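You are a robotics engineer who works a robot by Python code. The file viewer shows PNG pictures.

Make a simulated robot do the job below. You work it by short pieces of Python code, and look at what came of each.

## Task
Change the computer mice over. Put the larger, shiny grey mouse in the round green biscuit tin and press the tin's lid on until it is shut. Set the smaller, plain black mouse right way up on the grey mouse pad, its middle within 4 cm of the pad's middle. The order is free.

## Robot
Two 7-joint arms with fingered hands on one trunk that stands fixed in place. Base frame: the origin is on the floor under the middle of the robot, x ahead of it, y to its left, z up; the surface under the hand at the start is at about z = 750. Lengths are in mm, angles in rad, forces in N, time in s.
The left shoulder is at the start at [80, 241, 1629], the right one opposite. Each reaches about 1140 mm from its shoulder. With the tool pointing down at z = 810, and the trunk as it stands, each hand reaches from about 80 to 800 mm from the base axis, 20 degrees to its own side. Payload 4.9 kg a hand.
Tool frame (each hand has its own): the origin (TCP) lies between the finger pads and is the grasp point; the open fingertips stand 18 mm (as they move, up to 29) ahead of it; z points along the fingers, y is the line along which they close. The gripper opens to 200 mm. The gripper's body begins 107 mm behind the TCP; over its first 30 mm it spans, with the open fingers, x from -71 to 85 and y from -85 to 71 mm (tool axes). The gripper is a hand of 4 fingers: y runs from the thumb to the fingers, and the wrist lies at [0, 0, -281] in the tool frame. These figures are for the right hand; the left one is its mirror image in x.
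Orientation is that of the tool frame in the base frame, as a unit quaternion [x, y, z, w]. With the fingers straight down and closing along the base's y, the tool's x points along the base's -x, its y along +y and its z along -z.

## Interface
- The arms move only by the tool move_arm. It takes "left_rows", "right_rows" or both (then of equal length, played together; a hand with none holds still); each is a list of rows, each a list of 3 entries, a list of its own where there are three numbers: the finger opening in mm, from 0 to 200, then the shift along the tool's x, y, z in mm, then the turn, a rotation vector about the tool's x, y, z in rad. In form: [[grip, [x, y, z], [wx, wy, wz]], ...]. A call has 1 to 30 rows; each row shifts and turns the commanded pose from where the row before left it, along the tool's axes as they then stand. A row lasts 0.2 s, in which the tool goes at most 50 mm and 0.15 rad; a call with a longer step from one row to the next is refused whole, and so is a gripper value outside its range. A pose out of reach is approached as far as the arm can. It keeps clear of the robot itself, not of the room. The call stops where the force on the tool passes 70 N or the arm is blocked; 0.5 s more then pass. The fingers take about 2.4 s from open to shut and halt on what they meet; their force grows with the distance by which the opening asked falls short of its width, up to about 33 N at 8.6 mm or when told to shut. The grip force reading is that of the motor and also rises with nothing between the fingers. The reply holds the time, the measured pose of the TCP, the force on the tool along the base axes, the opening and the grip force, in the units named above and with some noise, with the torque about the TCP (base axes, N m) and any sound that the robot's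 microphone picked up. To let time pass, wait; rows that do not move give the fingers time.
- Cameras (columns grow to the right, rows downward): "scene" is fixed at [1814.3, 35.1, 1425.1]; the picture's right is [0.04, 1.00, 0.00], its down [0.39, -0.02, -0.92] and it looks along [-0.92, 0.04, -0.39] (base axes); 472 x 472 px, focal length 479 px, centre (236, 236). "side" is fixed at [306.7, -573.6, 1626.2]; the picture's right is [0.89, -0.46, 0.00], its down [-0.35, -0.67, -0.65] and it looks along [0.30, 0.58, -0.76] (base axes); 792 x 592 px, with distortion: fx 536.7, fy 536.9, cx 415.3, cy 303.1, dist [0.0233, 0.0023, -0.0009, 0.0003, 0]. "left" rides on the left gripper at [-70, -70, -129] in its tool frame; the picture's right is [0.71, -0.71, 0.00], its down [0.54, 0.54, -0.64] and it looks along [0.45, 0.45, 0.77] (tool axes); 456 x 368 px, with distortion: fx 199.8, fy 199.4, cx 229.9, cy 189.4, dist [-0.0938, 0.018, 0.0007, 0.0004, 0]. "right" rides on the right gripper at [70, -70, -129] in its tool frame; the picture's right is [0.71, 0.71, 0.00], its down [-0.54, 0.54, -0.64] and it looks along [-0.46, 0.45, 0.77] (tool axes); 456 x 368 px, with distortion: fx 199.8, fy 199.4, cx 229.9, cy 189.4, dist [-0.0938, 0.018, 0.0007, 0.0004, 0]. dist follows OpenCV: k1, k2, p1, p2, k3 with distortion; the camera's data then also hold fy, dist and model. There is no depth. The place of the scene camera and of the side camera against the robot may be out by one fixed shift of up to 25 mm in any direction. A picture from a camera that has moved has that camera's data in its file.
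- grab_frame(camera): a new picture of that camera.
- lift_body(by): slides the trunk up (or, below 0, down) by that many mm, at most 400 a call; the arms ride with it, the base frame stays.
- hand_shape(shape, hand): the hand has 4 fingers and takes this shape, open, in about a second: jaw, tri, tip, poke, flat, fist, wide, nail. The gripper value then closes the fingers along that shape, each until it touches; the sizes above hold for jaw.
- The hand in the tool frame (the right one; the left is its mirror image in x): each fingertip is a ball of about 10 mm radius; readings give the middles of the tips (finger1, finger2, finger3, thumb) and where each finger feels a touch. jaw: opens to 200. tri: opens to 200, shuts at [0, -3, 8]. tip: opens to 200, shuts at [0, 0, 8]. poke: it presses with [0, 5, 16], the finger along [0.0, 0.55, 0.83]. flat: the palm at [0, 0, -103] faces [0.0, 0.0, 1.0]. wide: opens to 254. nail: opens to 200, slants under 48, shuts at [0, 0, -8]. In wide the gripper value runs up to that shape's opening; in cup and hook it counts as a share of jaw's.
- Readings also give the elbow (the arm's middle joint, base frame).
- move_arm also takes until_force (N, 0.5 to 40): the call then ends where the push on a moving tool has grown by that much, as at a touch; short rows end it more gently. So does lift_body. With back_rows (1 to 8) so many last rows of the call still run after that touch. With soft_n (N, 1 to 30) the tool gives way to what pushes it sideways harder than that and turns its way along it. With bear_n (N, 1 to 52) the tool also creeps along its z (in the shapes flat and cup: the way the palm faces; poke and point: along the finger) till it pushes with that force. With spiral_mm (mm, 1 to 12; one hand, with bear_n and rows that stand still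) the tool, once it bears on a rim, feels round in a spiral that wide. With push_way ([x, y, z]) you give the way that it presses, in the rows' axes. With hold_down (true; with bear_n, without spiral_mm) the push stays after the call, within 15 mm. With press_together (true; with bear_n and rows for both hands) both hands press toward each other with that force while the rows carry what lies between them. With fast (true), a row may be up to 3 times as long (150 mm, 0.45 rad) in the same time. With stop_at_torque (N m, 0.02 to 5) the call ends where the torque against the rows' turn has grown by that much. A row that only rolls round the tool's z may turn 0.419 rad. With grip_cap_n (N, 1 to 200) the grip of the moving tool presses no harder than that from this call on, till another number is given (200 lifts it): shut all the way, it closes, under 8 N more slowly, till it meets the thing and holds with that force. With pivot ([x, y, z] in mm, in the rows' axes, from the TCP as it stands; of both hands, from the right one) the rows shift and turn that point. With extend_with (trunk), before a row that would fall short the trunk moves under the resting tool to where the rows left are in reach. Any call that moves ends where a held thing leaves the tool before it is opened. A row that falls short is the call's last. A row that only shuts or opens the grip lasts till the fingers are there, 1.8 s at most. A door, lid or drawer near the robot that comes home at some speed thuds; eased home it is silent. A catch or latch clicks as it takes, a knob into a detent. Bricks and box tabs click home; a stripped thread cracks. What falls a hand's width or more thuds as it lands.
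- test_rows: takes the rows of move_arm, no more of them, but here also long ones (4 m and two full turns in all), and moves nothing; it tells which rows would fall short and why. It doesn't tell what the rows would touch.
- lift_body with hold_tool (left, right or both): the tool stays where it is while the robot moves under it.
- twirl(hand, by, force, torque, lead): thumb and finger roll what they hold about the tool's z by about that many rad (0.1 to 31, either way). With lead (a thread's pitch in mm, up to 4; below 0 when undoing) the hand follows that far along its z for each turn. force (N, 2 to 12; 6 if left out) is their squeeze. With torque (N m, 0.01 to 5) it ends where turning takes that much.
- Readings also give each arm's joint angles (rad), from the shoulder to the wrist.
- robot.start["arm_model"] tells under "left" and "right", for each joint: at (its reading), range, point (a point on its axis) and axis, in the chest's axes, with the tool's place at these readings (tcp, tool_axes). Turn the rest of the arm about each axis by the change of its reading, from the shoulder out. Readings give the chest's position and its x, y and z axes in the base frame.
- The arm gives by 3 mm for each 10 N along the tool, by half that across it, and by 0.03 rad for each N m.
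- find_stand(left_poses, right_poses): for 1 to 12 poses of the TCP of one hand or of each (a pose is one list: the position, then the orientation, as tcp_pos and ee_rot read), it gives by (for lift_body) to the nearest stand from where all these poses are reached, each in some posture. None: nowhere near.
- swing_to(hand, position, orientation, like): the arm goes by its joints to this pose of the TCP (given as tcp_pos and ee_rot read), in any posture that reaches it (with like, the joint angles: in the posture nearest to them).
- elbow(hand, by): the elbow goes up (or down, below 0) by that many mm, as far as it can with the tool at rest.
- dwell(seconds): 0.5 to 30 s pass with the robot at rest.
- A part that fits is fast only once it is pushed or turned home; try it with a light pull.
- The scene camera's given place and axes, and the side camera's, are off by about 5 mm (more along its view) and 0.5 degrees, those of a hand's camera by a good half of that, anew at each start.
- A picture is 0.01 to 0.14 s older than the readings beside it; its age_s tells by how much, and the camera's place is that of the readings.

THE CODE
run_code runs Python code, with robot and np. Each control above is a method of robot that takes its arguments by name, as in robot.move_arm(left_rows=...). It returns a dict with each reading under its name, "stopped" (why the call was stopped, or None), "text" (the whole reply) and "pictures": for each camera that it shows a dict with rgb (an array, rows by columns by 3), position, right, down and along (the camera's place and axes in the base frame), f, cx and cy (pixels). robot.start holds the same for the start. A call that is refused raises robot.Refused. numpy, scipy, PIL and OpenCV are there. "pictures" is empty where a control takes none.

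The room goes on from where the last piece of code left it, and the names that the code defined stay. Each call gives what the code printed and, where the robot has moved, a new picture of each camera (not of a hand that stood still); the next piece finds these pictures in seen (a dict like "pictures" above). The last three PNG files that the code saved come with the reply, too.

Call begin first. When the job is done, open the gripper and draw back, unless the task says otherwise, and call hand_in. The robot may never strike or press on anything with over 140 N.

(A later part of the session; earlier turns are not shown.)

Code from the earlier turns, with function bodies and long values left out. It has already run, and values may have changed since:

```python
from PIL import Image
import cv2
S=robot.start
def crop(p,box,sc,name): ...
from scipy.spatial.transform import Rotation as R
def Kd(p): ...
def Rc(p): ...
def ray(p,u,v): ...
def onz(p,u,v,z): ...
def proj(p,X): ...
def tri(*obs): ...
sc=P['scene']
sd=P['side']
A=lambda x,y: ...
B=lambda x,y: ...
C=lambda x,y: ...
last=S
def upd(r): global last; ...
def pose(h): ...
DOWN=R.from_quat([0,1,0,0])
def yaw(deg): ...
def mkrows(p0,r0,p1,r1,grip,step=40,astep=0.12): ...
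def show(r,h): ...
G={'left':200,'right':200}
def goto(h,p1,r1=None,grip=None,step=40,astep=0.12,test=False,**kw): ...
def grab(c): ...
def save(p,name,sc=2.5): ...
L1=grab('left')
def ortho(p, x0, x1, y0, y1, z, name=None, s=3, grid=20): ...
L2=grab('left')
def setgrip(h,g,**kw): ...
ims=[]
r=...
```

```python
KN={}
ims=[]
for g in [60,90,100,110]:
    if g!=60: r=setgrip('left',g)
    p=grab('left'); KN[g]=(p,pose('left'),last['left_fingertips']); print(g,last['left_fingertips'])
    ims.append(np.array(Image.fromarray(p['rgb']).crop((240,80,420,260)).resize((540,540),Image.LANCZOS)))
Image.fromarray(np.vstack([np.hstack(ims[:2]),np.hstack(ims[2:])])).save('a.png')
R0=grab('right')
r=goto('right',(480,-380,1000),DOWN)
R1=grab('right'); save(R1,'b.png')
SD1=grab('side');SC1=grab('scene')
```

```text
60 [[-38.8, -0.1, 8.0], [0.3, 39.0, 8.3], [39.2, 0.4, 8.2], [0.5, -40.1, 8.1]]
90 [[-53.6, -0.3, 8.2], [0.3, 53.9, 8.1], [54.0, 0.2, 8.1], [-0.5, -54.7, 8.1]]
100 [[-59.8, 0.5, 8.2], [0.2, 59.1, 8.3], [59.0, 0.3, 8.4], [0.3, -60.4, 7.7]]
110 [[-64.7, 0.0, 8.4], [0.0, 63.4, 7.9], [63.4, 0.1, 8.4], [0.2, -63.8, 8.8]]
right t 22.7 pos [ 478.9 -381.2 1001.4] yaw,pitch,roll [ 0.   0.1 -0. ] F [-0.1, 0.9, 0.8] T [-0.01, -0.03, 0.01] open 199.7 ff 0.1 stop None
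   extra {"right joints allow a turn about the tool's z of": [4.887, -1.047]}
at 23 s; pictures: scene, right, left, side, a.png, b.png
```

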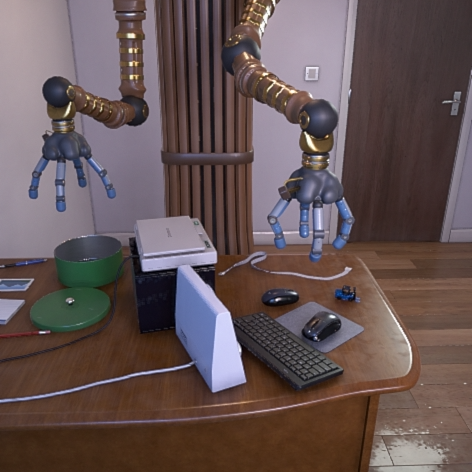

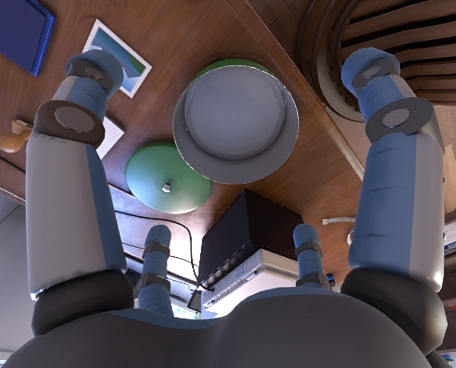

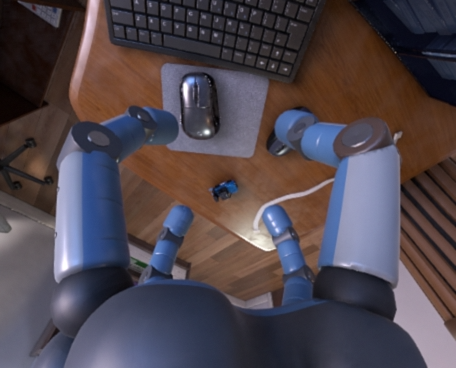

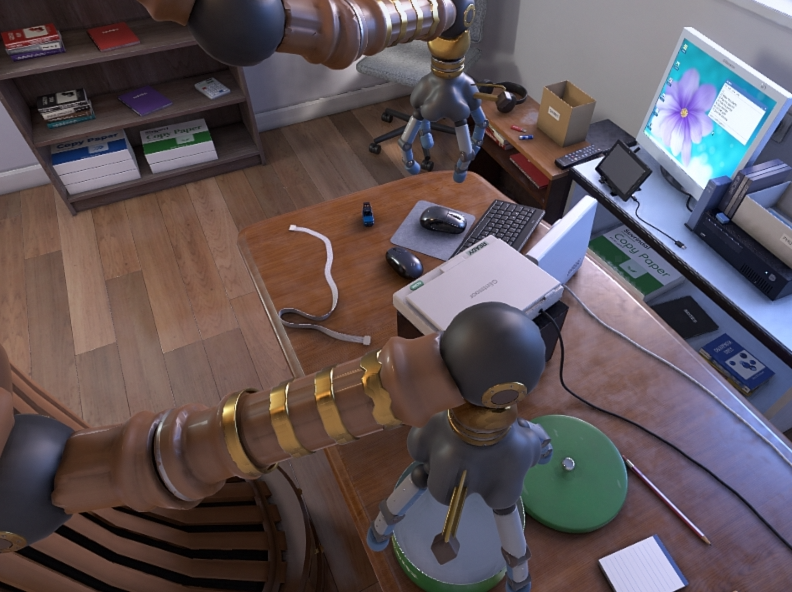

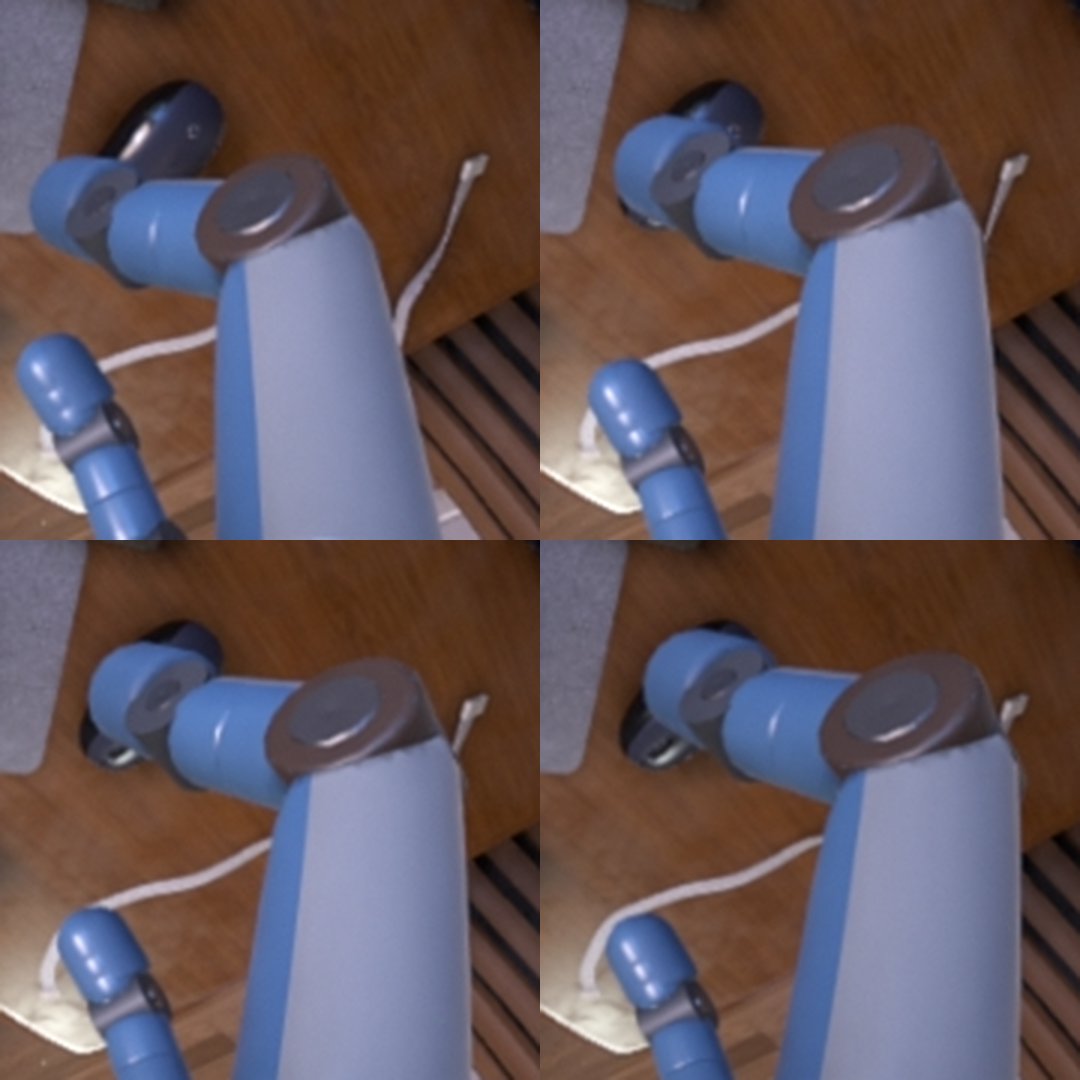

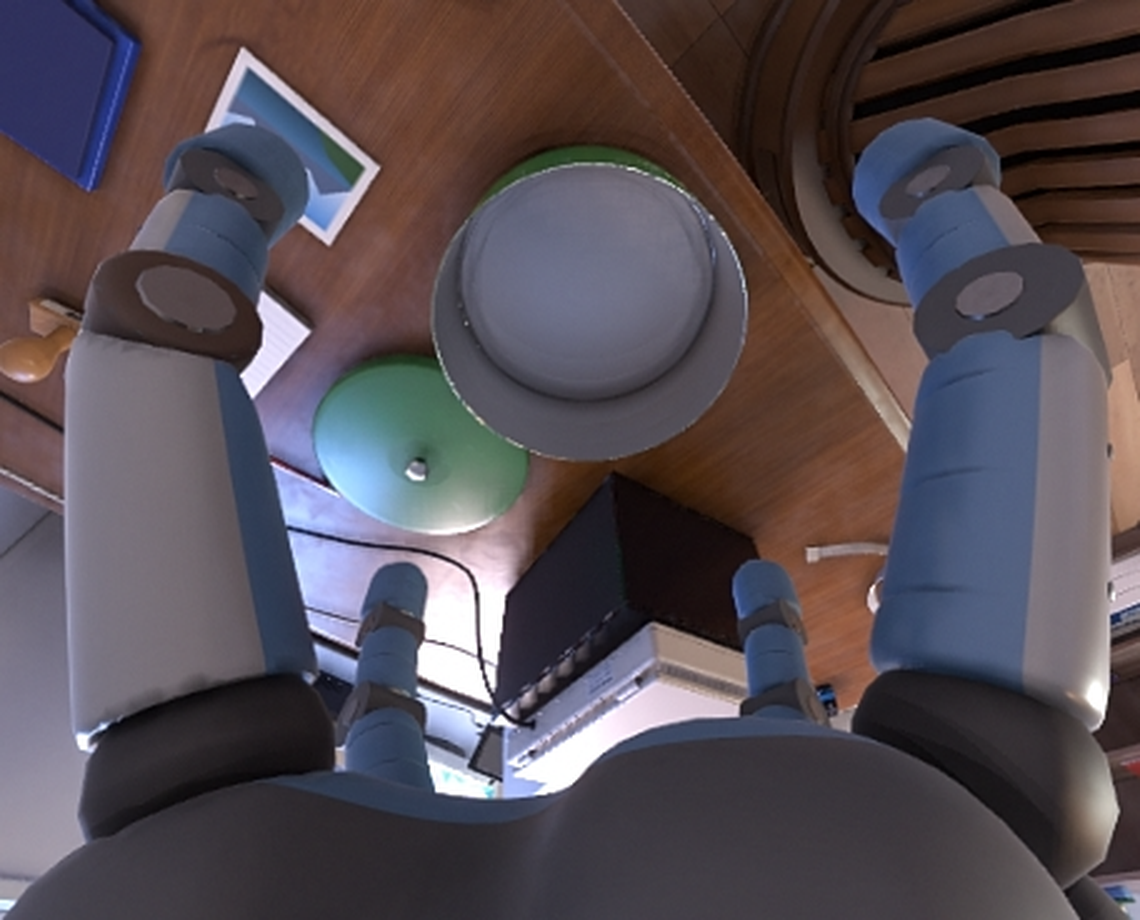

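```python
from scipy.optimize import least_squares
for g,(u,v) in {60:(254,200),90:(855-540,176),100:(334,710-540),110:(890-540,705-540)}.items():
    p,(tp,tr),_=KN[g]
    o,d=ray(p,240+u/3-.5,80+v/3-.5); o=tr.inv().apply(o-tp); d=tr.inv().apply(d)
    print(g,[o+d*(xx-o[0])/d[0] for xx in (-12,-14)])
# rim points
rim1=[(x/2.5-.5,y/2.5-.5) for x,y in [(600,163),(520,178),(465,223),(434,305),(450,385),(510,440),(600,460),(680,432),(732,372),(747,305),(722,228),(670,180)]]
rim0=[(140+x/4-.5,y/4-.5) for x,y in [(462,0),(418,85),(395,200),(410,330),(470,420),(545,465),(630,479),(720,460),(800,408),(939,100),(925,20)]]
rimS=[(370+x/4-.5,390+y/4-.5) for x,y in [(340,231),(220,260),(130,335),(83,450),(92,560),(150,675),(250,750),(380,777),(500,735),(585,645),(620,520),(595,405)]]
def fitc(obs,x0,fixz=None):
    def res(q):
        z=q[2] if fixz is None else fixz
        out=[]
        for p,pts in obs:
            for u,v in pts:
                X=onz(p,u,v,z); out.append(np.hypot(X[0]-q[0],X[1]-q[1])-q[3])
        return out
    s=least_squares(res,x0); return s.x,np.std(s.fun)
print(fitc([(R1,rim1),(R0,rim0)],[486,-355,832,97]))
for z in (825,830,835,840):
    print(z,fitc([(R1,rim1)],[486,-355,832,97],z),fitc([(R0,rim0)],[486,-355,832,97],z),fitc([(sd,rimS)],[486,-355,832,97],z))
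print('knob',tri((R0,209-.5+.0,134.5),(R1,417/2.5-.5,468/2.5-.5)))
print('photo corner',tri((R0,140+172/4-.5,97/4-.5),(R1,330/2.5-.5,246/2.5-.5)))
print('box corner',tri((R0,140+603/4-.5,563/4-.5),(R1,614/2.5-.5,473/2.5-.5)))
ortho(R1,360,840,-500,-200,832,'a.png',s=2.2)
ortho(R0,360,840,-500,-200,765,'b.png',s=2.2)
```

```text
60 [array([-12. , -70.3, -48.2]), array([-14. , -70.3, -50.9])]
90 [array([-12. , -78.6, -51.8]), array([-14. , -78.3, -54.3])]
100 [array([-12. , -80.8, -53.1]), array([-14. , -80.5, -55.6])]
110 [array([-12. , -82.7, -54.1]), array([-14. , -82.2, -56.6])]
(array([ 498.6, -350.5,  832.8,   98.8]), np.float64(0.8678811969266138))
825 (array([ 500.9, -346.9,  828. ,  101.6]), np.float64(0.576641281159408)) (array([ 497.4, -349.3, 1863.3,  101. ]), np.float64(0.4892705982226647)) (array([  492.2,  -346.6, -2262.2,    98.4]), np.float64(0.4188149757830383))
830 (array([ 499.4, -348.6,  830. ,   99.9]), np.float64(0.5671632846518554)) (array([ 498.3, -350.7,  828.2,   99.6]), np.float64(0.48219407809484954)) (array([ 491. , -348.1,  832. ,   97.8]), np.float64(0.4162013027486329))
835 (array([ 497.9, -350.3,  831.5,   98.3]), np.float64(0.5576852882773893)) (array([ 499.1, -352.1,  799.9,   98.1]), np.float64(0.4751175579980743)) (array([ 489.9, -349.5,  824.4,   97.2]), np.float64(0.4135876296048485))
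840 (array([ 496.4, -352. ,  719.4,   96.6]), np.float64(0.548207292215583)) (array([ 500. , -353.5, 1863.3,   96.6]), np.float64(0.46804103819221476)) (array([ 488.7, -350.9,  830.5,   96.6]), np.float64(0.41097395651590596))
knob (array([ 718. , -350.9,  773.7]), [0.7739376207689721, 0.773937620768916])
photo corner (array([ 605.4, -511.6,  751.6]), [1.2631716193232874, 1.2631716193231728])
box corner (array([ 604. , -204.5,  752.9]), [1.3505246843076106, 1.3505246843077006])
at 23 s; pictures: a.png, b.png
```

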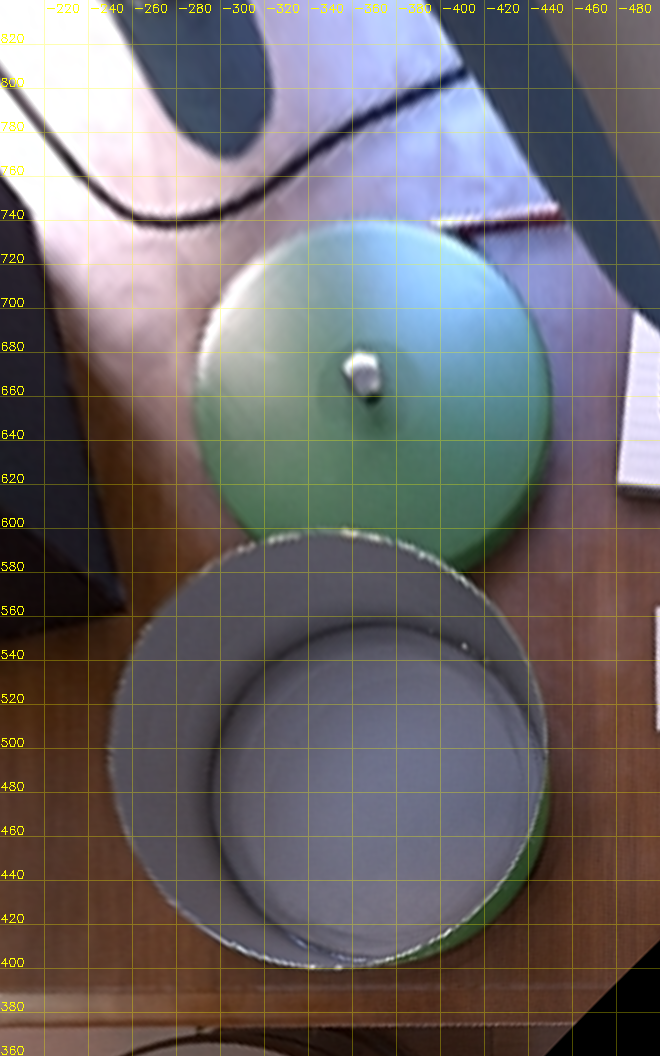

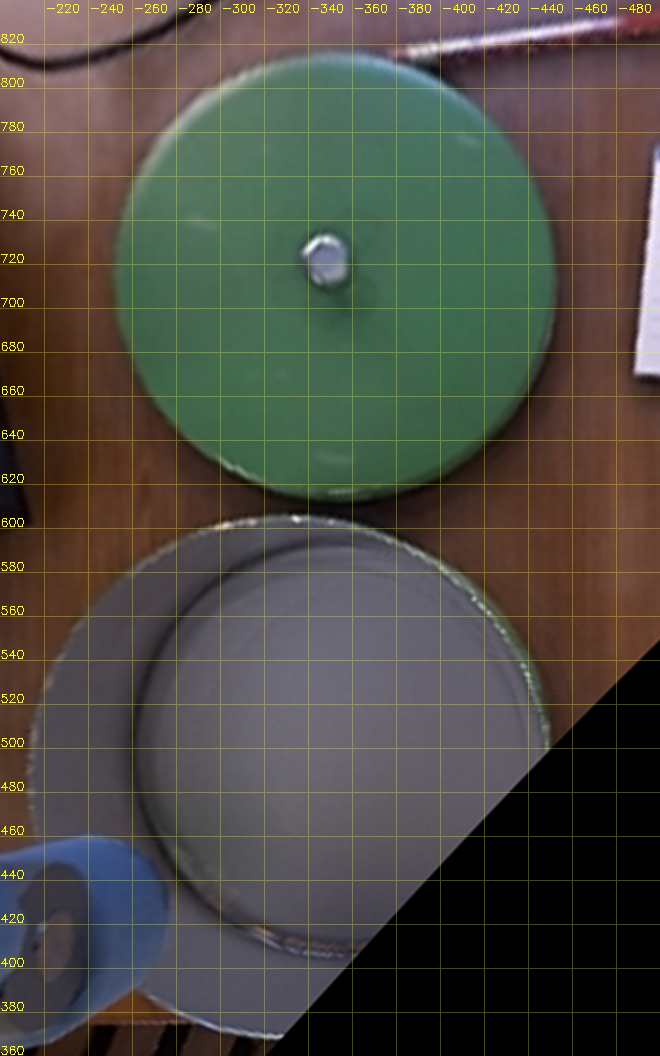

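```python
def PP(p,r): return [float(x) for x in p]+[float(x) for x in r.as_quat()]
lp=[PP((833,298,770),yaw(4)),PP((833,298,1050),yaw(4)),PP((498,-351,770),yaw(-45)),PP((498,-351,1080),yaw(-45)),PP((685,213,768),yaw(-33))]
try:
    f=robot.find_stand(left_poses=lp); print(f['text'])
except Exception as e: print(e)
goto('right',(520,-700,1080),DOWN,test=True)
```

```text
by: -600.0
every row is in reach
right fingertips at the last pose, as now bent (base frame): [[412.0, -698.0, 1071.0], [521.0, -589.0, 1072.0], [630.0, -698.0, 1072.0], [521.0, -808.0, 1072.0]]
at 23 s; pictures: scene, side
```

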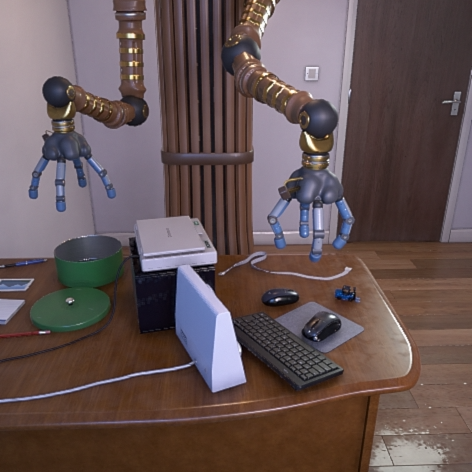

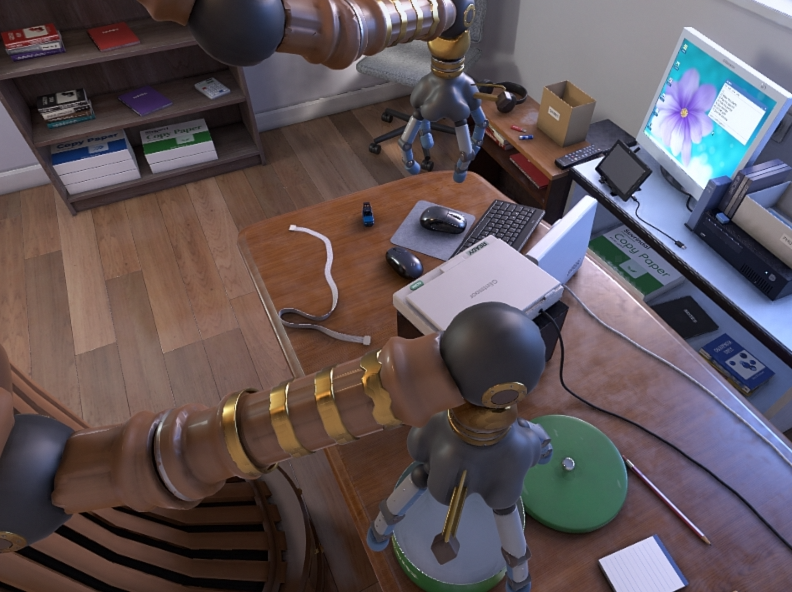

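```python
r=goto('right',(500,-700,1080),DOWN)
for q in lp+[PP((498,-351,770),yaw(a)) for a in (0,-90,45)]+[PP((498,-351,900),yaw(-45)),PP((498,-351,1000),yaw(-45)),PP((550,-100,1050),yaw(-45))]:
    f=robot.find_stand(left_poses=[q]); print(np.array(q[:3]),f['text'])
```

```text
right t 25.0 pos [ 499.7 -700.6 1079.7] yaw,pitch,roll [ 0.1 -0.1  0.3] F [-0.6, -0.3, -0.2] T [-0.03, -0.02, -0.02] open 199.7 ff 0.2 stop None
   extra {"right joints allow a turn about the tool's z of": [6.283, -0.524]}
[833. 298. 770.] by: -500.0
[ 833.  298. 1050.] by: -200.0
[ 498. -351.  770.] by: -500.0
[ 498. -351. 1080.] by: -200.0
[685. 213. 768.] by: -300.0
[ 498. -351.  770.] by: -500.0
[ 498. -351.  770.] by: -500.0
[ 498. -351.  770.] by: -500.0
[ 498. -351.  900.] by: -400.0
[ 498. -351. 1000.] by: -300.0
[ 550. -100. 1050.] by: 0.0
at 25 s; pictures: scene, right, side
```

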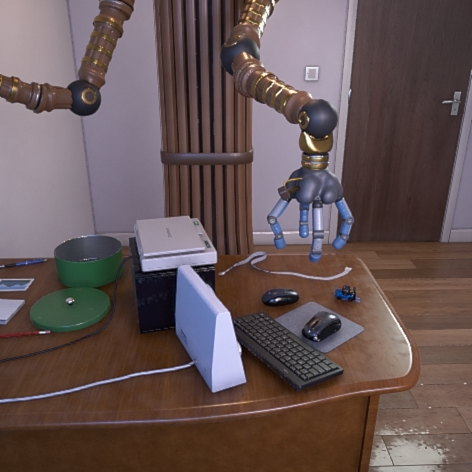

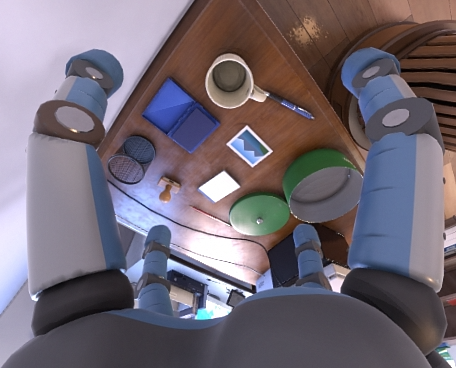

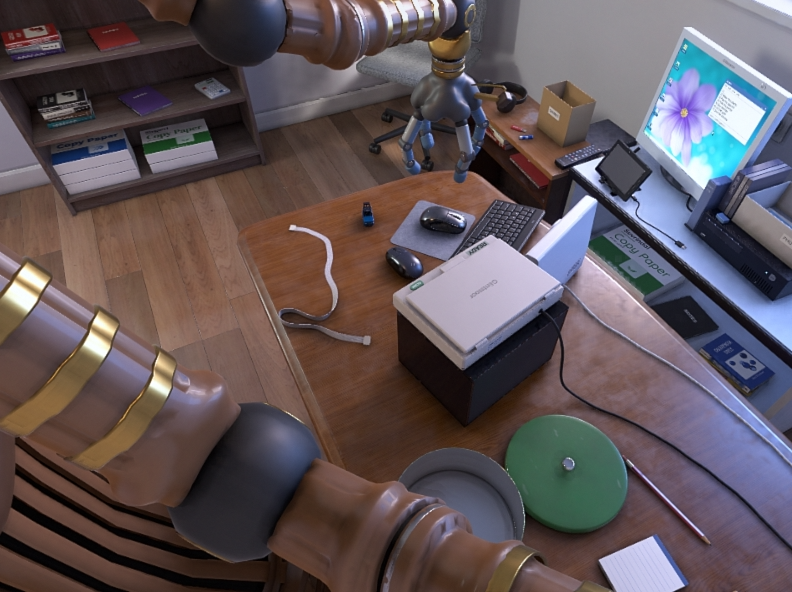

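```python
R2=seen['right']
for u,v in [(190,5),(150,65),(105,135)]: print(onz(R2,u,v,750))
print('mug',onz(R2,230,80,850))
print(last['right_elbow'],last['left_elbow'],last['right_joint angles'],last['left_joint angles'])
p0,r0=pose('left')
rows=mkrows(p0,r0,(833,298,980),yaw(4),110,step=400)+mkrows(np.array((833,298,980.)),yaw(4),(833,298,770),yaw(4),110,step=30)
print(robot.test_rows(left_rows=rows)['text'])
```

```text
[ 452.5 -848.5  750. ]
[ 584.9 -846.6  750. ]
[ 800.5 -848.1  750. ]
mug [ 479.1 -722.6  850. ]
[272.9, -369.5, 1244.8] [425.1, 107.5, 1371.6] [0.513, 0.456, 0.449, 1.555, -0.199, -1.963, -2.571] [-0.482, 0.937, 1.349, 0.949, -0.923, -1.365, 1.107]
left hand would fall short: row 3, 4, 5, 6, 7, 8 (row 3: the arm is stretched; short by 4.0 mm and 0.0 rad; the last pose is in reach with the trunk moved by -150.0 mm; with extend_with the robot looks for a place from which the rows are in reach)
left fingertips at the last pose, as now bent (base frame): [[895.0, 302.0, 760.0], [827.0, 362.0, 760.0], [767.0, 293.0, 760.0], [835.0, 234.0, 760.0]]
at 25 s; pictures: scene, side
```

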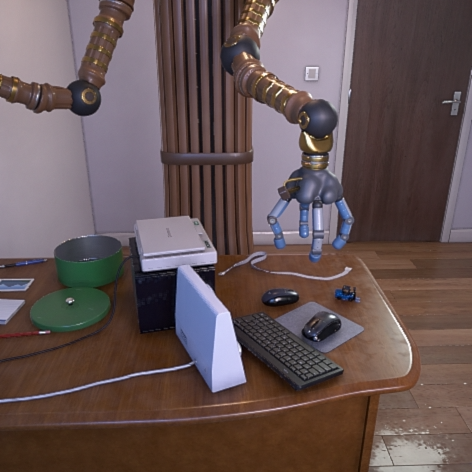

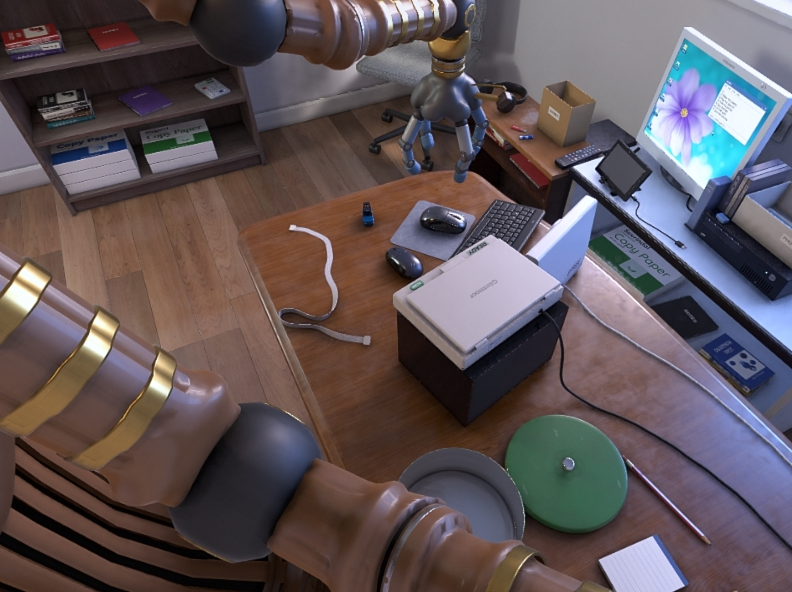

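```python
setgrip('right',60)
r=upd(robot.lift_body(by=-120,hold_tool='left')); show(r,'left');show(r,'right');print(r['left_elbow'],r['right_elbow'])
r=upd(robot.lift_body(by=-120,hold_tool='both')); show(r,'left');show(r,'right');print(r['left_elbow'],r['right_elbow'],r['chest position'],r['right_joint angles'])
p0,r0=pose('left')
rows=mkrows(p0,r0,(833,298,980),yaw(4),110,step=400)+mkrows(np.array((833,298,980.)),yaw(4),(833,298,770),yaw(4),110,step=70)
rows+=mkrows(np.array((833,298,770.)),yaw(4),(720,298,1030),yaw(4),110,step=150)
rows+=mkrows(np.array((720,298,1030.)),yaw(4),(498,-351,1030),yaw(-45),110,step=100,astep=.5)
rows+=mkrows(np.array((498,-351,1030.)),yaw(-45),(498,-351,770),yaw(-45),110,step=60)
print(len(rows),robot.test_rows(left_rows=rows)['text'])
```

```text
left t 30.9 pos [803.2 253.  981.6] yaw,pitch,roll [-0.  -0.2 -0.1] F [-0.1, -0.9, -0.1] T [0.02, -0.04, -0.01] open 108.6 ff 0.1 stop None
right t 30.9 pos [ 500.9 -699.8  959.7] yaw,pitch,roll [ 0.1 -0.3  0.2] F [-0.1, -0.2, -0.1] T [0.01, 0.01, -0.01] open 60.1 ff 0.0 stop None
[427.7, 63.9, 1288.1] [269.1, -365.9, 1125.2]
left t 36.4 pos [803.  253.  981.6] yaw,pitch,roll [-0.  -0.2 -0.2] F [1.1, 0.6, 0.0] T [-0.01, 0.0, -0.01] open 108.6 ff 0.1 stop None
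right t 36.4 pos [ 501.1 -699.5  959.6] yaw,pitch,roll [ 0.1 -0.3  0.1] F [0.4, -0.2, -0.8] T [0.0, 0.02, -0.02] open 60.1 ff 0.0 stop None
[443.6, 44.2, 1213.6] [405.5, -323.2, 1092.1] [7.9, -1.8, 1389.1] [0.134, 0.798, 1.056, 1.689, -0.756, -2.019, -2.985]
18 left hand would fall short: row 12, 13, 14, 15, 16, 17, 18 (row 12: the arm would meet the other arm; short by 57.0 mm and 0.087 rad; the last pose is in reach with the trunk moved by 50.0 mm; with extend_with the robot looks for a place from which the rows are in reach)
left fingertips at the last pose, as now bent (base frame): [[542.0, -397.0, 761.0], [542.0, -306.0, 761.0], [451.0, -306.0, 761.0], [451.0, -397.0, 761.0]]
at 36 s; pictures: scene, right, side
```

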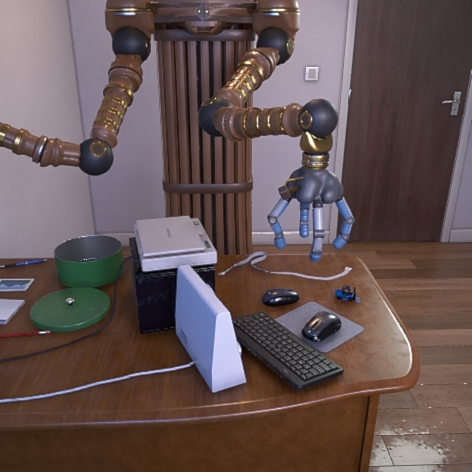

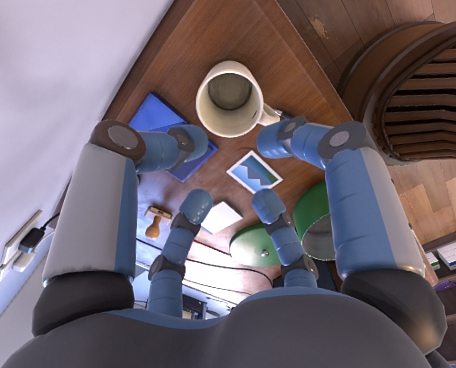

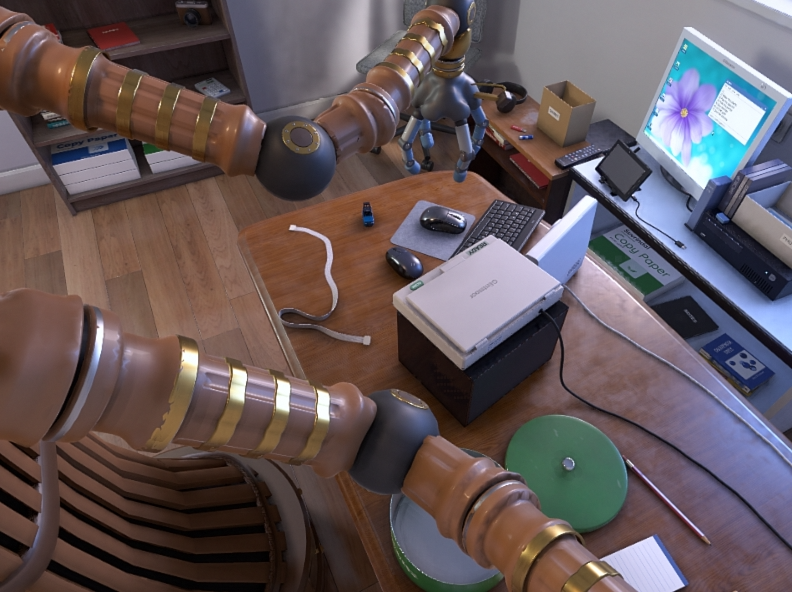

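```python
def st():
    for h in ('left','right'): print(' ',h,'elbow',last[h+'_elbow'],'q',last[h+'_joint angles'])
goto('right',(350,-690,940),yaw(-30),test=True)
r=goto('right',(350,-690,940),yaw(-30));st()
goto('right',(200,-680,920),yaw(-60),test=True)
r=goto('right',(200,-680,920),yaw(-60));st()
```

```text
every row is in reach
right fingertips at the last pose, as now bent (base frame): [[316.0, -670.0, 932.0], [369.0, -656.0, 932.0], [384.0, -709.0, 932.0], [330.0, -724.0, 932.0]]
right t 37.8 pos [ 346.4 -687.9  940.7] yaw,pitch,roll [-30.2  -0.2  -0.2] F [0.0, 0.7, 0.1] T [-0.02, 0.01, 0.01] open 60.1 ff 0.1 stop None
   extra {"right joints allow a turn about the tool's z of": [6.109, -0.175]}
  left elbow [442.0, 42.1, 1214.5] q [-0.593, 1.136, 1.258, 1.337, -1.059, -1.744, 0.944]
  right elbow [386.6, -303.0, 1068.4] q [0.073, 0.747, 1.333, 1.983, -0.817, -2.021, -2.812]
every row is in reach
right fingertips at the last pose, as now bent (base frame): [[184.0, -648.0, 912.0], [237.0, -662.0, 912.0], [223.0, -715.0, 912.0], [169.0, -702.0, 912.0]]
right t 39.3 pos [ 201.4 -681.4  920.2] yaw,pitch,roll [-60.    0.2   0.1] F [0.0, -0.2, 0.5] T [-0.01, 0.01, 0.0] open 60.1 ff 0.0 stop None
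   extra {"right joints allow a turn about the tool's z of": [6.109, -0.349]}
  left elbow [442.0, 42.1, 1214.5] q [-0.593, 1.136, 1.258, 1.335, -1.059, -1.742, 0.944]
  right elbow [403.6, -334.9, 1087.3] q [0.162, 0.845, 1.606, 2.129, -0.915, -1.906, -2.714]
at 39 s; pictures: scene, right, side
```

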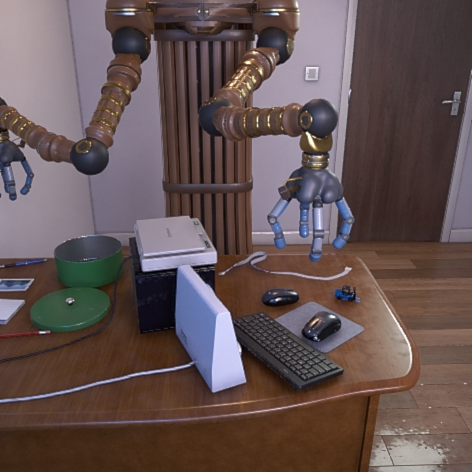

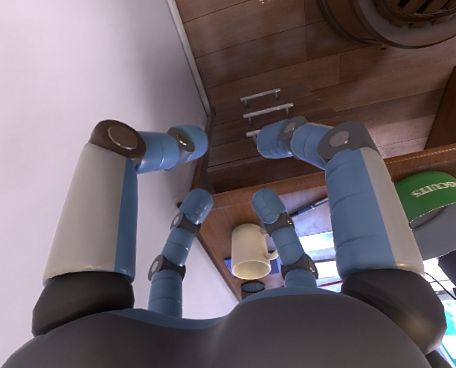

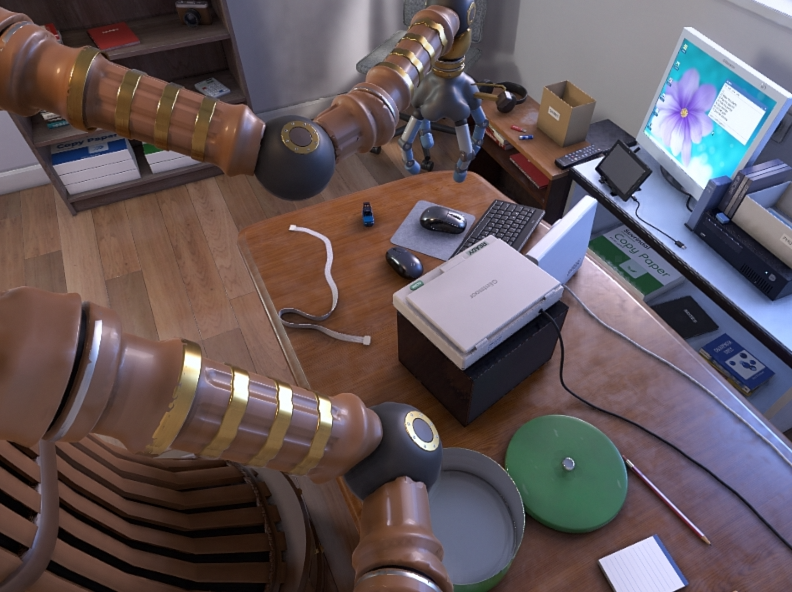

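```python
goto('right',(170,-680,760),test=True)
r=goto('right',(170,-680,760));st()
r=upd(robot.elbow(hand='right',by=-100));show(r,'right');st()
def testleft():
    p0,r0=pose('left')
    rows=mkrows(p0,r0,(833,298,980),yaw(4),110,step=400)+mkrows(np.array((833,298,980.)),yaw(4),(833,298,770),yaw(4),110,step=70)
    rows+=mkrows(np.array((833,298,770.)),yaw(4),(720,298,1030),yaw(4),110,step=150)
    rows+=mkrows(np.array((720,298,1030.)),yaw(4),(498,-351,1030),yaw(-45),110,step=100,astep=.5)
    rows+=mkrows(np.array((498,-351,1030.)),yaw(-45),(498,-351,770),yaw(-45),110,step=60)
    print(len(rows),robot.test_rows(left_rows=rows)['text'])
testleft()
```

```text
every row is in reach
right fingertips at the last pose, as now bent (base frame): [[152.0, -647.0, 752.0], [205.0, -661.0, 752.0], [191.0, -714.0, 752.0], [137.0, -700.0, 752.0]]
right t 40.7 pos [ 169.7 -680.6  757.9] yaw,pitch,roll [-59.9   0.6   0.2] F [0.3, 0.6, -0.6] T [-0.02, 0.01, -0.02] open 60.1 ff 0.0 stop None
   extra {"right joints allow a turn about the tool's z of": [6.283, -2.094]}
  left elbow [442.0, 42.1, 1214.5] q [-0.593, 1.138, 1.258, 1.335, -1.059, -1.744, 0.944]
  right elbow [358.3, -311.2, 1040.8] q [0.108, 0.712, 1.855, 1.904, -0.684, -1.644, -2.632]
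right t 42.7 pos [ 169.8 -682.   758.6] yaw,pitch,roll [-60.    0.7  -0. ] F [-0.3, -0.7, 0.1] T [0.01, 0.01, 0.0] open 60.0 ff 0.1 stop None
  left elbow [442.0, 42.1, 1214.5] q [-0.592, 1.138, 1.258, 1.332, -1.059, -1.742, 0.946]
  right elbow [166.7, -274.2, 950.8] q [-0.084, 0.192, 1.602, 1.904, -0.213, -1.892, -2.114]
18 left hand would fall short: row 11, 12, 13, 14 (row 11: the arm would meet the other arm; short by 22.0 mm and 0.035 rad; another posture of the arm reaches the last pose; with extend_with the robot looks for a place from which the rows are in reach)
left fingertips at the last pose, as now bent (base frame): [[542.0, -395.0, 762.0], [542.0, -305.0, 762.0], [452.0, -305.0, 762.0], [452.0, -395.0, 762.0]]
at 43 s; pictures: scene, right, side
```

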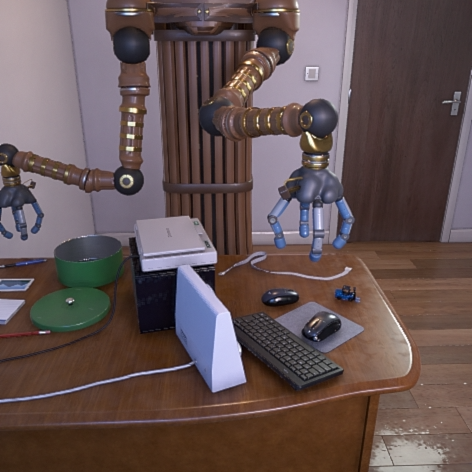

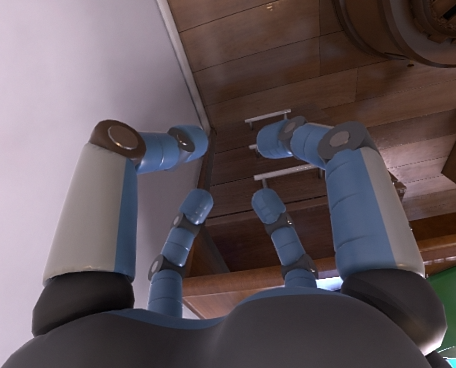

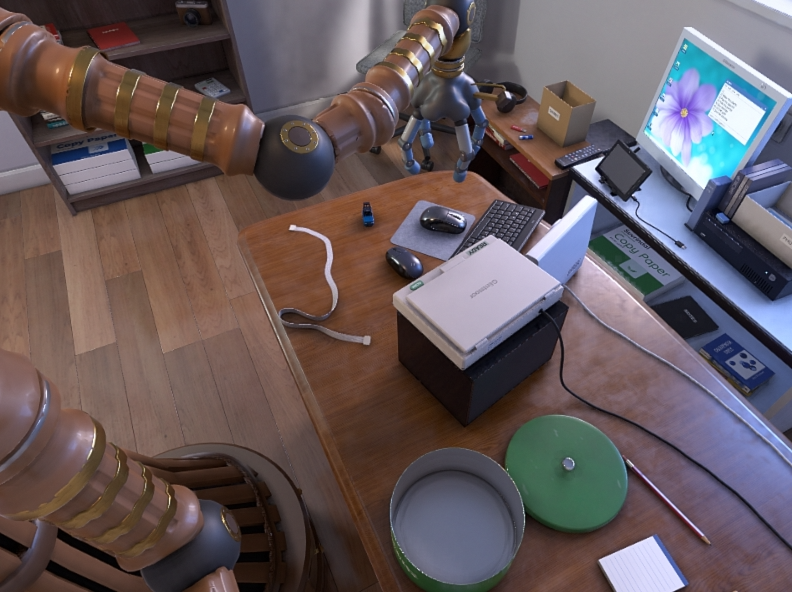

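```python
r=upd(robot.elbow(hand='left',by=200));show(r,'left');st()
testleft()
```

```text
left t 44.8 pos [803.1 251.3 980.6] yaw,pitch,roll [-0.  -0.2 -0.2] F [0.1, -0.1, 0.0] T [-0.01, -0.02, -0.05] open 108.7 ff 0.2 stop None
  left elbow [477.1, 31.9, 1405.8] q [-0.569, 1.644, 1.974, 1.332, -1.737, -1.197, 0.852]
  right elbow [165.9, -276.1, 952.2] q [-0.087, 0.188, 1.606, 1.899, -0.204, -1.888, -2.11]
18 left hand would fall short: row 11, 12, 13, 14, 15, 16, 17, 18 (row 11: the arm would meet the robot's body; short by 98.0 mm and 0.122 rad; another posture of the arm reaches the last pose; with extend_with the robot looks for a place from which the rows are in reach)
left fingertips at the last pose, as now bent (base frame): [[542.0, -395.0, 762.0], [542.0, -304.0, 762.0], [451.0, -304.0, 762.0], [451.0, -395.0, 762.0]]
at 45 s; pictures: scene, side
```

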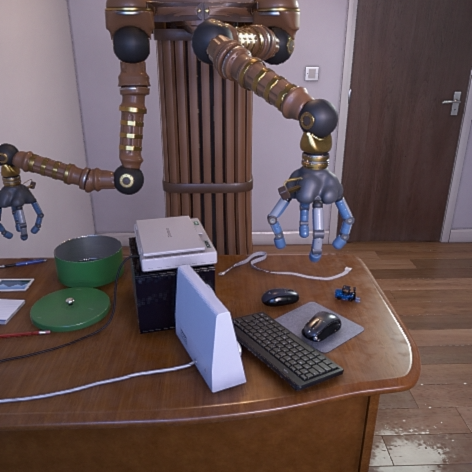

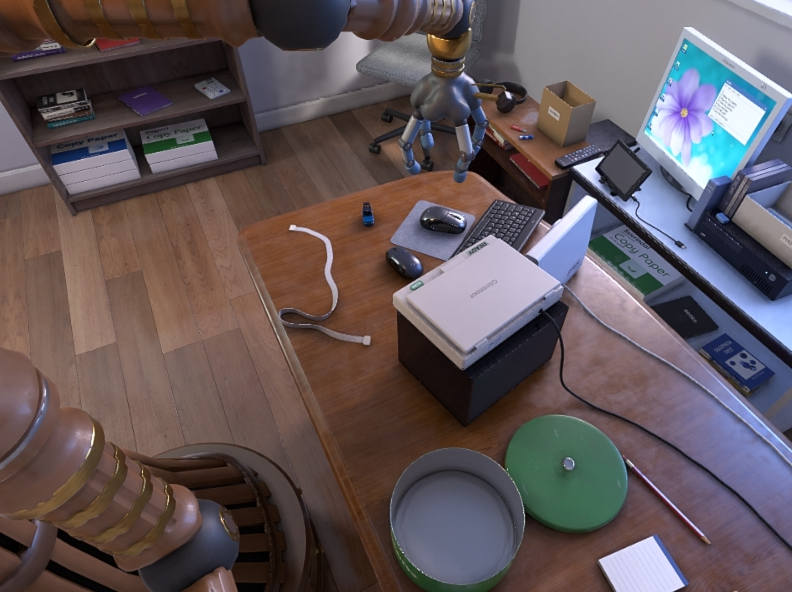

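```python
AM=S['arm_model']
def fk(h,q,rd=None):
    rd=rd or last
    m=AM[h]; Rm=R.identity(); t=np.zeros(3); pts=[]
    for i in range(7):
        p=np.array(m['point'][i],float); a=np.array(m['axis'][i],float); a/=np.linalg.norm(a)
        pts.append(Rm.apply(p)+t)
        Ri=R.from_rotvec(a*(q[i]-m['at'][i]))
        t=Rm.apply(p-Ri.apply(p))+t; Rm=Rm*Ri
    tcp=Rm.apply(m['tcp'])+t
    Rt=Rm*R.from_matrix(np.array(m['tool_axes']).T)
    Cx=R.from_matrix(np.array(rd['chest axes']).T); c=np.array(rd['chest position'])
    return Cx.apply(tcp)+c,Cx*Rt,Cx.apply(np.array(pts))+c
print(fk('left',last['left_joint angles'])[0],last['left_tcp_pos'],fk('left',last['left_joint angles'])[2][3])
def ik(h,p,r,q3,q0):
    lo,hi=np.array(AM[h]['range']).T
    def res(q):
        a,b,_=fk(h,q); return np.r_[(a-p)/300,(b*r.inv()).as_rotvec(),(q[2]-q3)*.1]
    s=least_squares(res,np.clip(q0,lo+.02,hi-.02),bounds=(lo+.01,hi-.01)); return s.x,s.cost
np.set_printoptions(precision=2,suppress=True)
for tgt,rt in [((780,330,950),yaw(4)),((833,298,770),yaw(4)),((650,0,1030),yaw(-20)),((498,-351,1030),yaw(-45)),((498,-351,770),yaw(-45))]:
    for q3 in (-0.8,-1.3,-1.8):
        q,c=ik('left',np.array(tgt,float),rt,q3,[0.4,1.1,q3,1.3,1.0,-1.7,-0.5]); print(tgt,q,round(c,6),fk('left',q)[2][3])
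```

```text
[797.  251.7 985.2] [803.1, 251.3, 980.6] [ 475.2   29.3 1408.3]
(780, 330, 950) [ 0.58  0.84 -0.8   1.34  0.61 -1.93  1.9 ] 0.0 [ 388.98  408.96 1116.5 ]
(780, 330, 950) [ 0.76  1.1  -1.3   1.34  1.05 -1.7   2.12] 0.0 [ 397.6   487.91 1198.93]
(780, 330, 950) [ 0.57  1.98 -2.56  1.84  1.15 -0.47 -2.99] 0.09822 [ 448.63  446.33 1537.02]
(833, 298, 770) [ 0.36  0.88 -0.8   0.75  0.59 -1.47  1.8 ] 0.0 [ 427.28  338.13 1127.88]
(833, 298, 770) [ 0.46  1.02 -1.3   0.75  1.   -1.34  1.92] 0.0 [ 442.07  374.4  1166.95]
(833, 298, 770) [ 0.47  1.59 -2.56  1.46  1.02 -0.49 -2.99] 0.107171 [ 487.34  421.29 1366.56]
(650, 0, 1030) [ 0.34  0.99 -1.15  1.72  0.99 -2.    2.34] 0.000619 [ 450.67  331.31 1159.23]
(650, 0, 1030) [ 0.39  1.11 -1.3   1.72  1.13 -1.88  2.41] 0.0 [ 467.9   357.06 1203.36]
(650, 0, 1030) [ 0.4   1.62 -1.8   1.72  1.59 -1.33  2.53] 0.0 [ 504.96  376.78 1406.52]
(498, -351, 1030) [-0.5   0.98 -0.83  1.33  0.74 -2.    2.19] 4e-06 [ 404.81   27.19 1167.64]
(498, -351, 1030) [-0.34  1.24 -1.3   1.33  1.18 -1.74  2.37] 0.0 [ 467.34   59.38 1257.51]
(498, -351, 1030) [-0.33  1.6  -1.8   1.33  1.66 -1.35  2.43] 0.0 [ 487.91   54.93 1396.15]
(498, -351, 770) [-0.59  0.77 -0.8   0.97  0.52 -1.56  2.01] 0.0 [ 337.51   29.55 1090.66]
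(498, -351, 770) [-0.46  0.95 -1.3   0.97  0.91 -1.42  2.17] 0.0 [ 392.27   40.29 1139.53]
(498, -351, 770) [-0.45  1.19 -1.8   0.97  1.37 -1.17  2.29] 0.0 [ 431.46   23.05 1217.57]
at 45 s; pictures: none, as the robot has not moved
```

```python
r=goto('left',(790,400,990),yaw(4));st()
r=upd(robot.elbow(hand='left',by=-200));st()
q0=np.array(last['left_joint angles'])
q1,c=ik('left',np.array((790,400,990.)),yaw(4),-1.3,[0.76,1.1,-1.3,1.34,1.05,-1.7,2.12]);print(q1,c)
for s in np.linspace(0,1,11):
    a,b,pts=fk('left',q0+(q1-q0)*s); print(round(s,1),a,b.apply([0,0,1]),pts[3])
```

```text
left t 46.0 pos [788.1 400.3 990. ] yaw,pitch,roll [ 3.67  0.11 -0.23] F [-0.9, 0.7, -0.5] T [-0.02, 0.01, 0.02] open 109.1 ff 0.0 stop None
   extra {"left joints allow a turn about the tool's z of": [3.84, -2.269]}
  left elbow [512.9, 120.2, 1407.3] q [-0.358, 1.656, 1.962, 1.316, -1.758, -1.22, 0.726]
  right elbow [167.2, -275.9, 946.0] q [-0.072, 0.19, 1.592, 1.906, -0.208, -1.897, -2.114]
  left elbow [475.0, 132.1, 1206.7] q [-0.361, 1.119, 1.189, 1.311, -1.023, -1.784, 0.834]
  right elbow [167.6, -276.5, 949.4] q [-0.077, 0.19, 1.597, 1.904, -0.206, -1.894, -2.112]
[ 0.82  1.19 -1.3   1.28  1.13 -1.7   2.02] 4.608625274288183e-21
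0.0 [784.04 399.34 993.61] [ 0.  0. -1.] [ 474.23  130.91 1207.4 ]
0.1 [ 850.97  438.73 1089.26] [ 0.22  0.07 -0.97] [ 488.06  172.17 1218.52]
0.2 [ 899.41  458.34 1181.56] [ 0.4   0.12 -0.91] [ 496.6   213.31 1228.35]
0.3 [ 932.38  457.38 1258.  ] [ 0.53  0.14 -0.83] [ 500.15  254.02 1236.43]
0.4 [ 953.23  439.72 1307.89] [ 0.61  0.14 -0.78] [ 498.97  294.13 1242.46]
0.5 [ 963.99  412.92 1324.17] [ 0.64  0.12 -0.76] [ 493.24  333.58 1246.22]
0.6 [ 964.27  386.23 1304.68] [ 0.61  0.09 -0.78] [ 483.    372.36 1247.65]
0.7 [ 951.19  368.17 1252.47] [ 0.54  0.06 -0.84] [ 468.15  410.42 1246.83]
0.8 [ 920.32  364.31 1175.19] [ 0.41  0.04 -0.91] [ 448.53  447.64 1244.  ]
0.9 [ 867.37  375.95 1083.68] [ 0.22  0.03 -0.97] [ 423.88  483.74 1239.49]
1.0 [790. 400. 990.] [-0.  0. -1.] [ 393.99  518.25 1233.76]
at 48 s; pictures: scene, left, side
```

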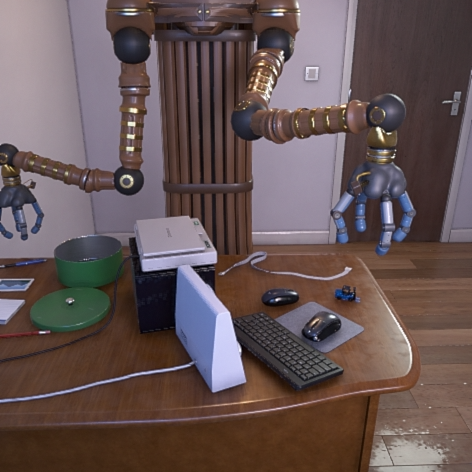

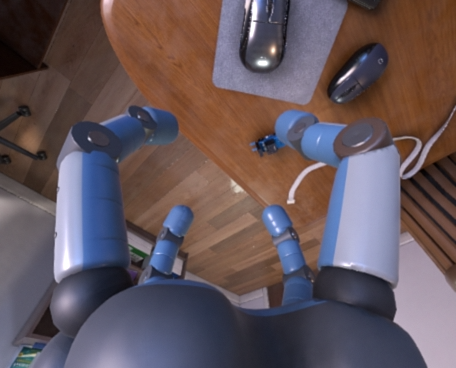

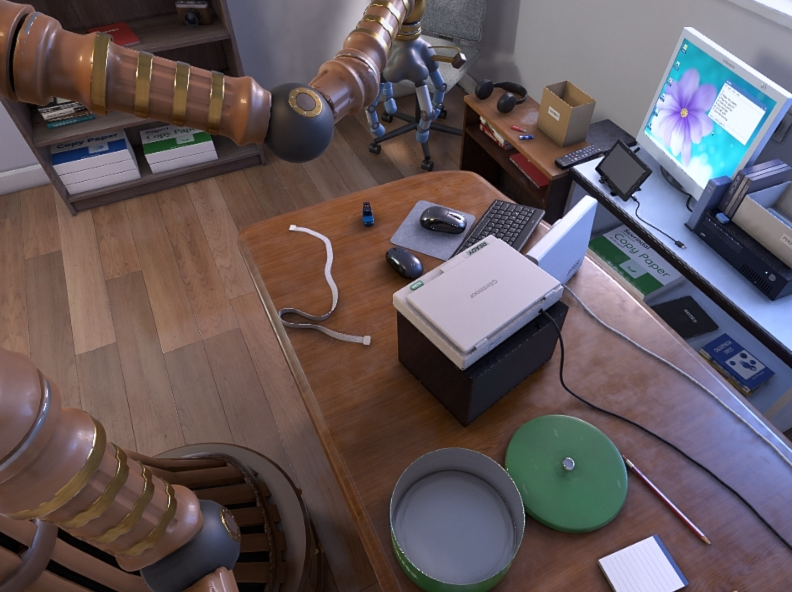

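```python
try:
    r=upd(robot.swing_to(hand='left',position=[790,400,990],orientation=[float(x) for x in yaw(4).as_quat()],like=[float(x) for x in q1])); show(r,'left');st()
    testleft()
except robot.Refused as e: print('refused',e)
```

```text
left t 56.3 pos [790.3 399.5 990.2] yaw,pitch,roll [3.67 0.12 0.11] F [0.8, 0.1, 0.6] T [0.02, -0.02, -0.01] open 109.2 ff 0.1 stop None
  left elbow [394.0, 530.5, 1250.2] q [0.843, 1.243, -1.381, 1.309, 1.201, -1.662, 2.054]
  right elbow [167.6, -276.5, 949.4] q [-0.075, 0.19, 1.593, 1.904, -0.206, -1.894, -2.11]
18 every row is in reach
left fingertips at the last pose, as now bent (base frame): [[548.0, -398.0, 763.0], [547.0, -307.0, 763.0], [457.0, -308.0, 763.0], [457.0, -398.0, 763.0]]
at 56 s; pictures: scene, side
```

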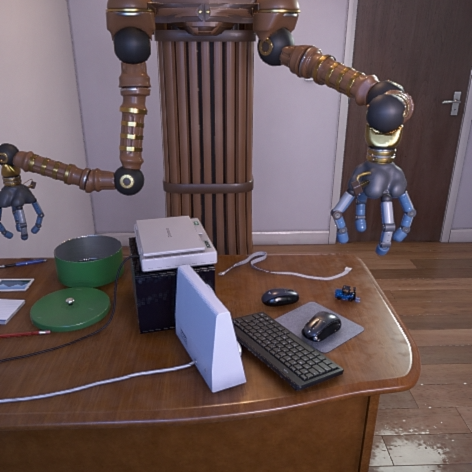

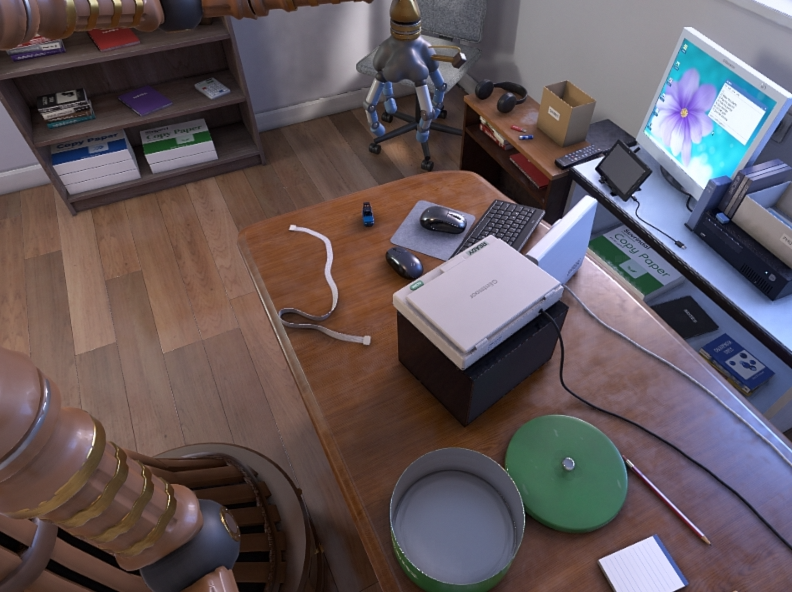

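```python
def fine(h,p1,r1=None,n=2,tol=0.7):
    for i in range(n):
        p0,r0=pose(h)
        if np.linalg.norm(p0-np.array(p1))<tol and (r1 is None or (r0.inv()*r1).magnitude()<0.006): break
        goto(h,p1,r1)
r=goto('left',(785,340,880),yaw(4))
L3=grab('left')
r=goto('left',(833,298,840),yaw(4))
fine('left',(833,298,840),yaw(4),n=1)
L4=grab('left')
ortho(L3,750,920,210,390,765,'a.png',s=5,grid=10)
ortho(L4,750,920,210,390,765,'b.png',s=5,grid=10)
save(L4,'c.png')
```

```text
left t 57.5 pos [786.6 338.2 880.4] yaw,pitch,roll [4.36 0.   0.11] F [0.3, -1.4, -0.1] T [0.01, -0.01, 0.02] open 109.2 ff 0.0 stop None
   extra {"left joints allow a turn about the tool's z of": [5.061, -1.222]}
left t 58.3 pos [830.7 300.1 841.9] yaw,pitch,roll [ 4.01  0.11 -0.  ] F [0.0, -0.9, 0.5] T [0.02, -0.02, -0.01] open 109.2 ff 0.0 stop None
   extra {"left joints allow a turn about the tool's z of": [5.061, -1.047]}
left t 59.0 pos [833.  297.4 838. ] yaw,pitch,roll [ 3.9  -0.12 -0.23] F [-0.7, -0.4, -0.1] T [0.02, 0.0, -0.04] open 109.2 ff 0.0 stop None
   extra {"left joints allow a turn about the tool's z of": [5.061, -1.047]}
at 59 s; pictures: scene, left, side, a.png, b.png, c.png
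```

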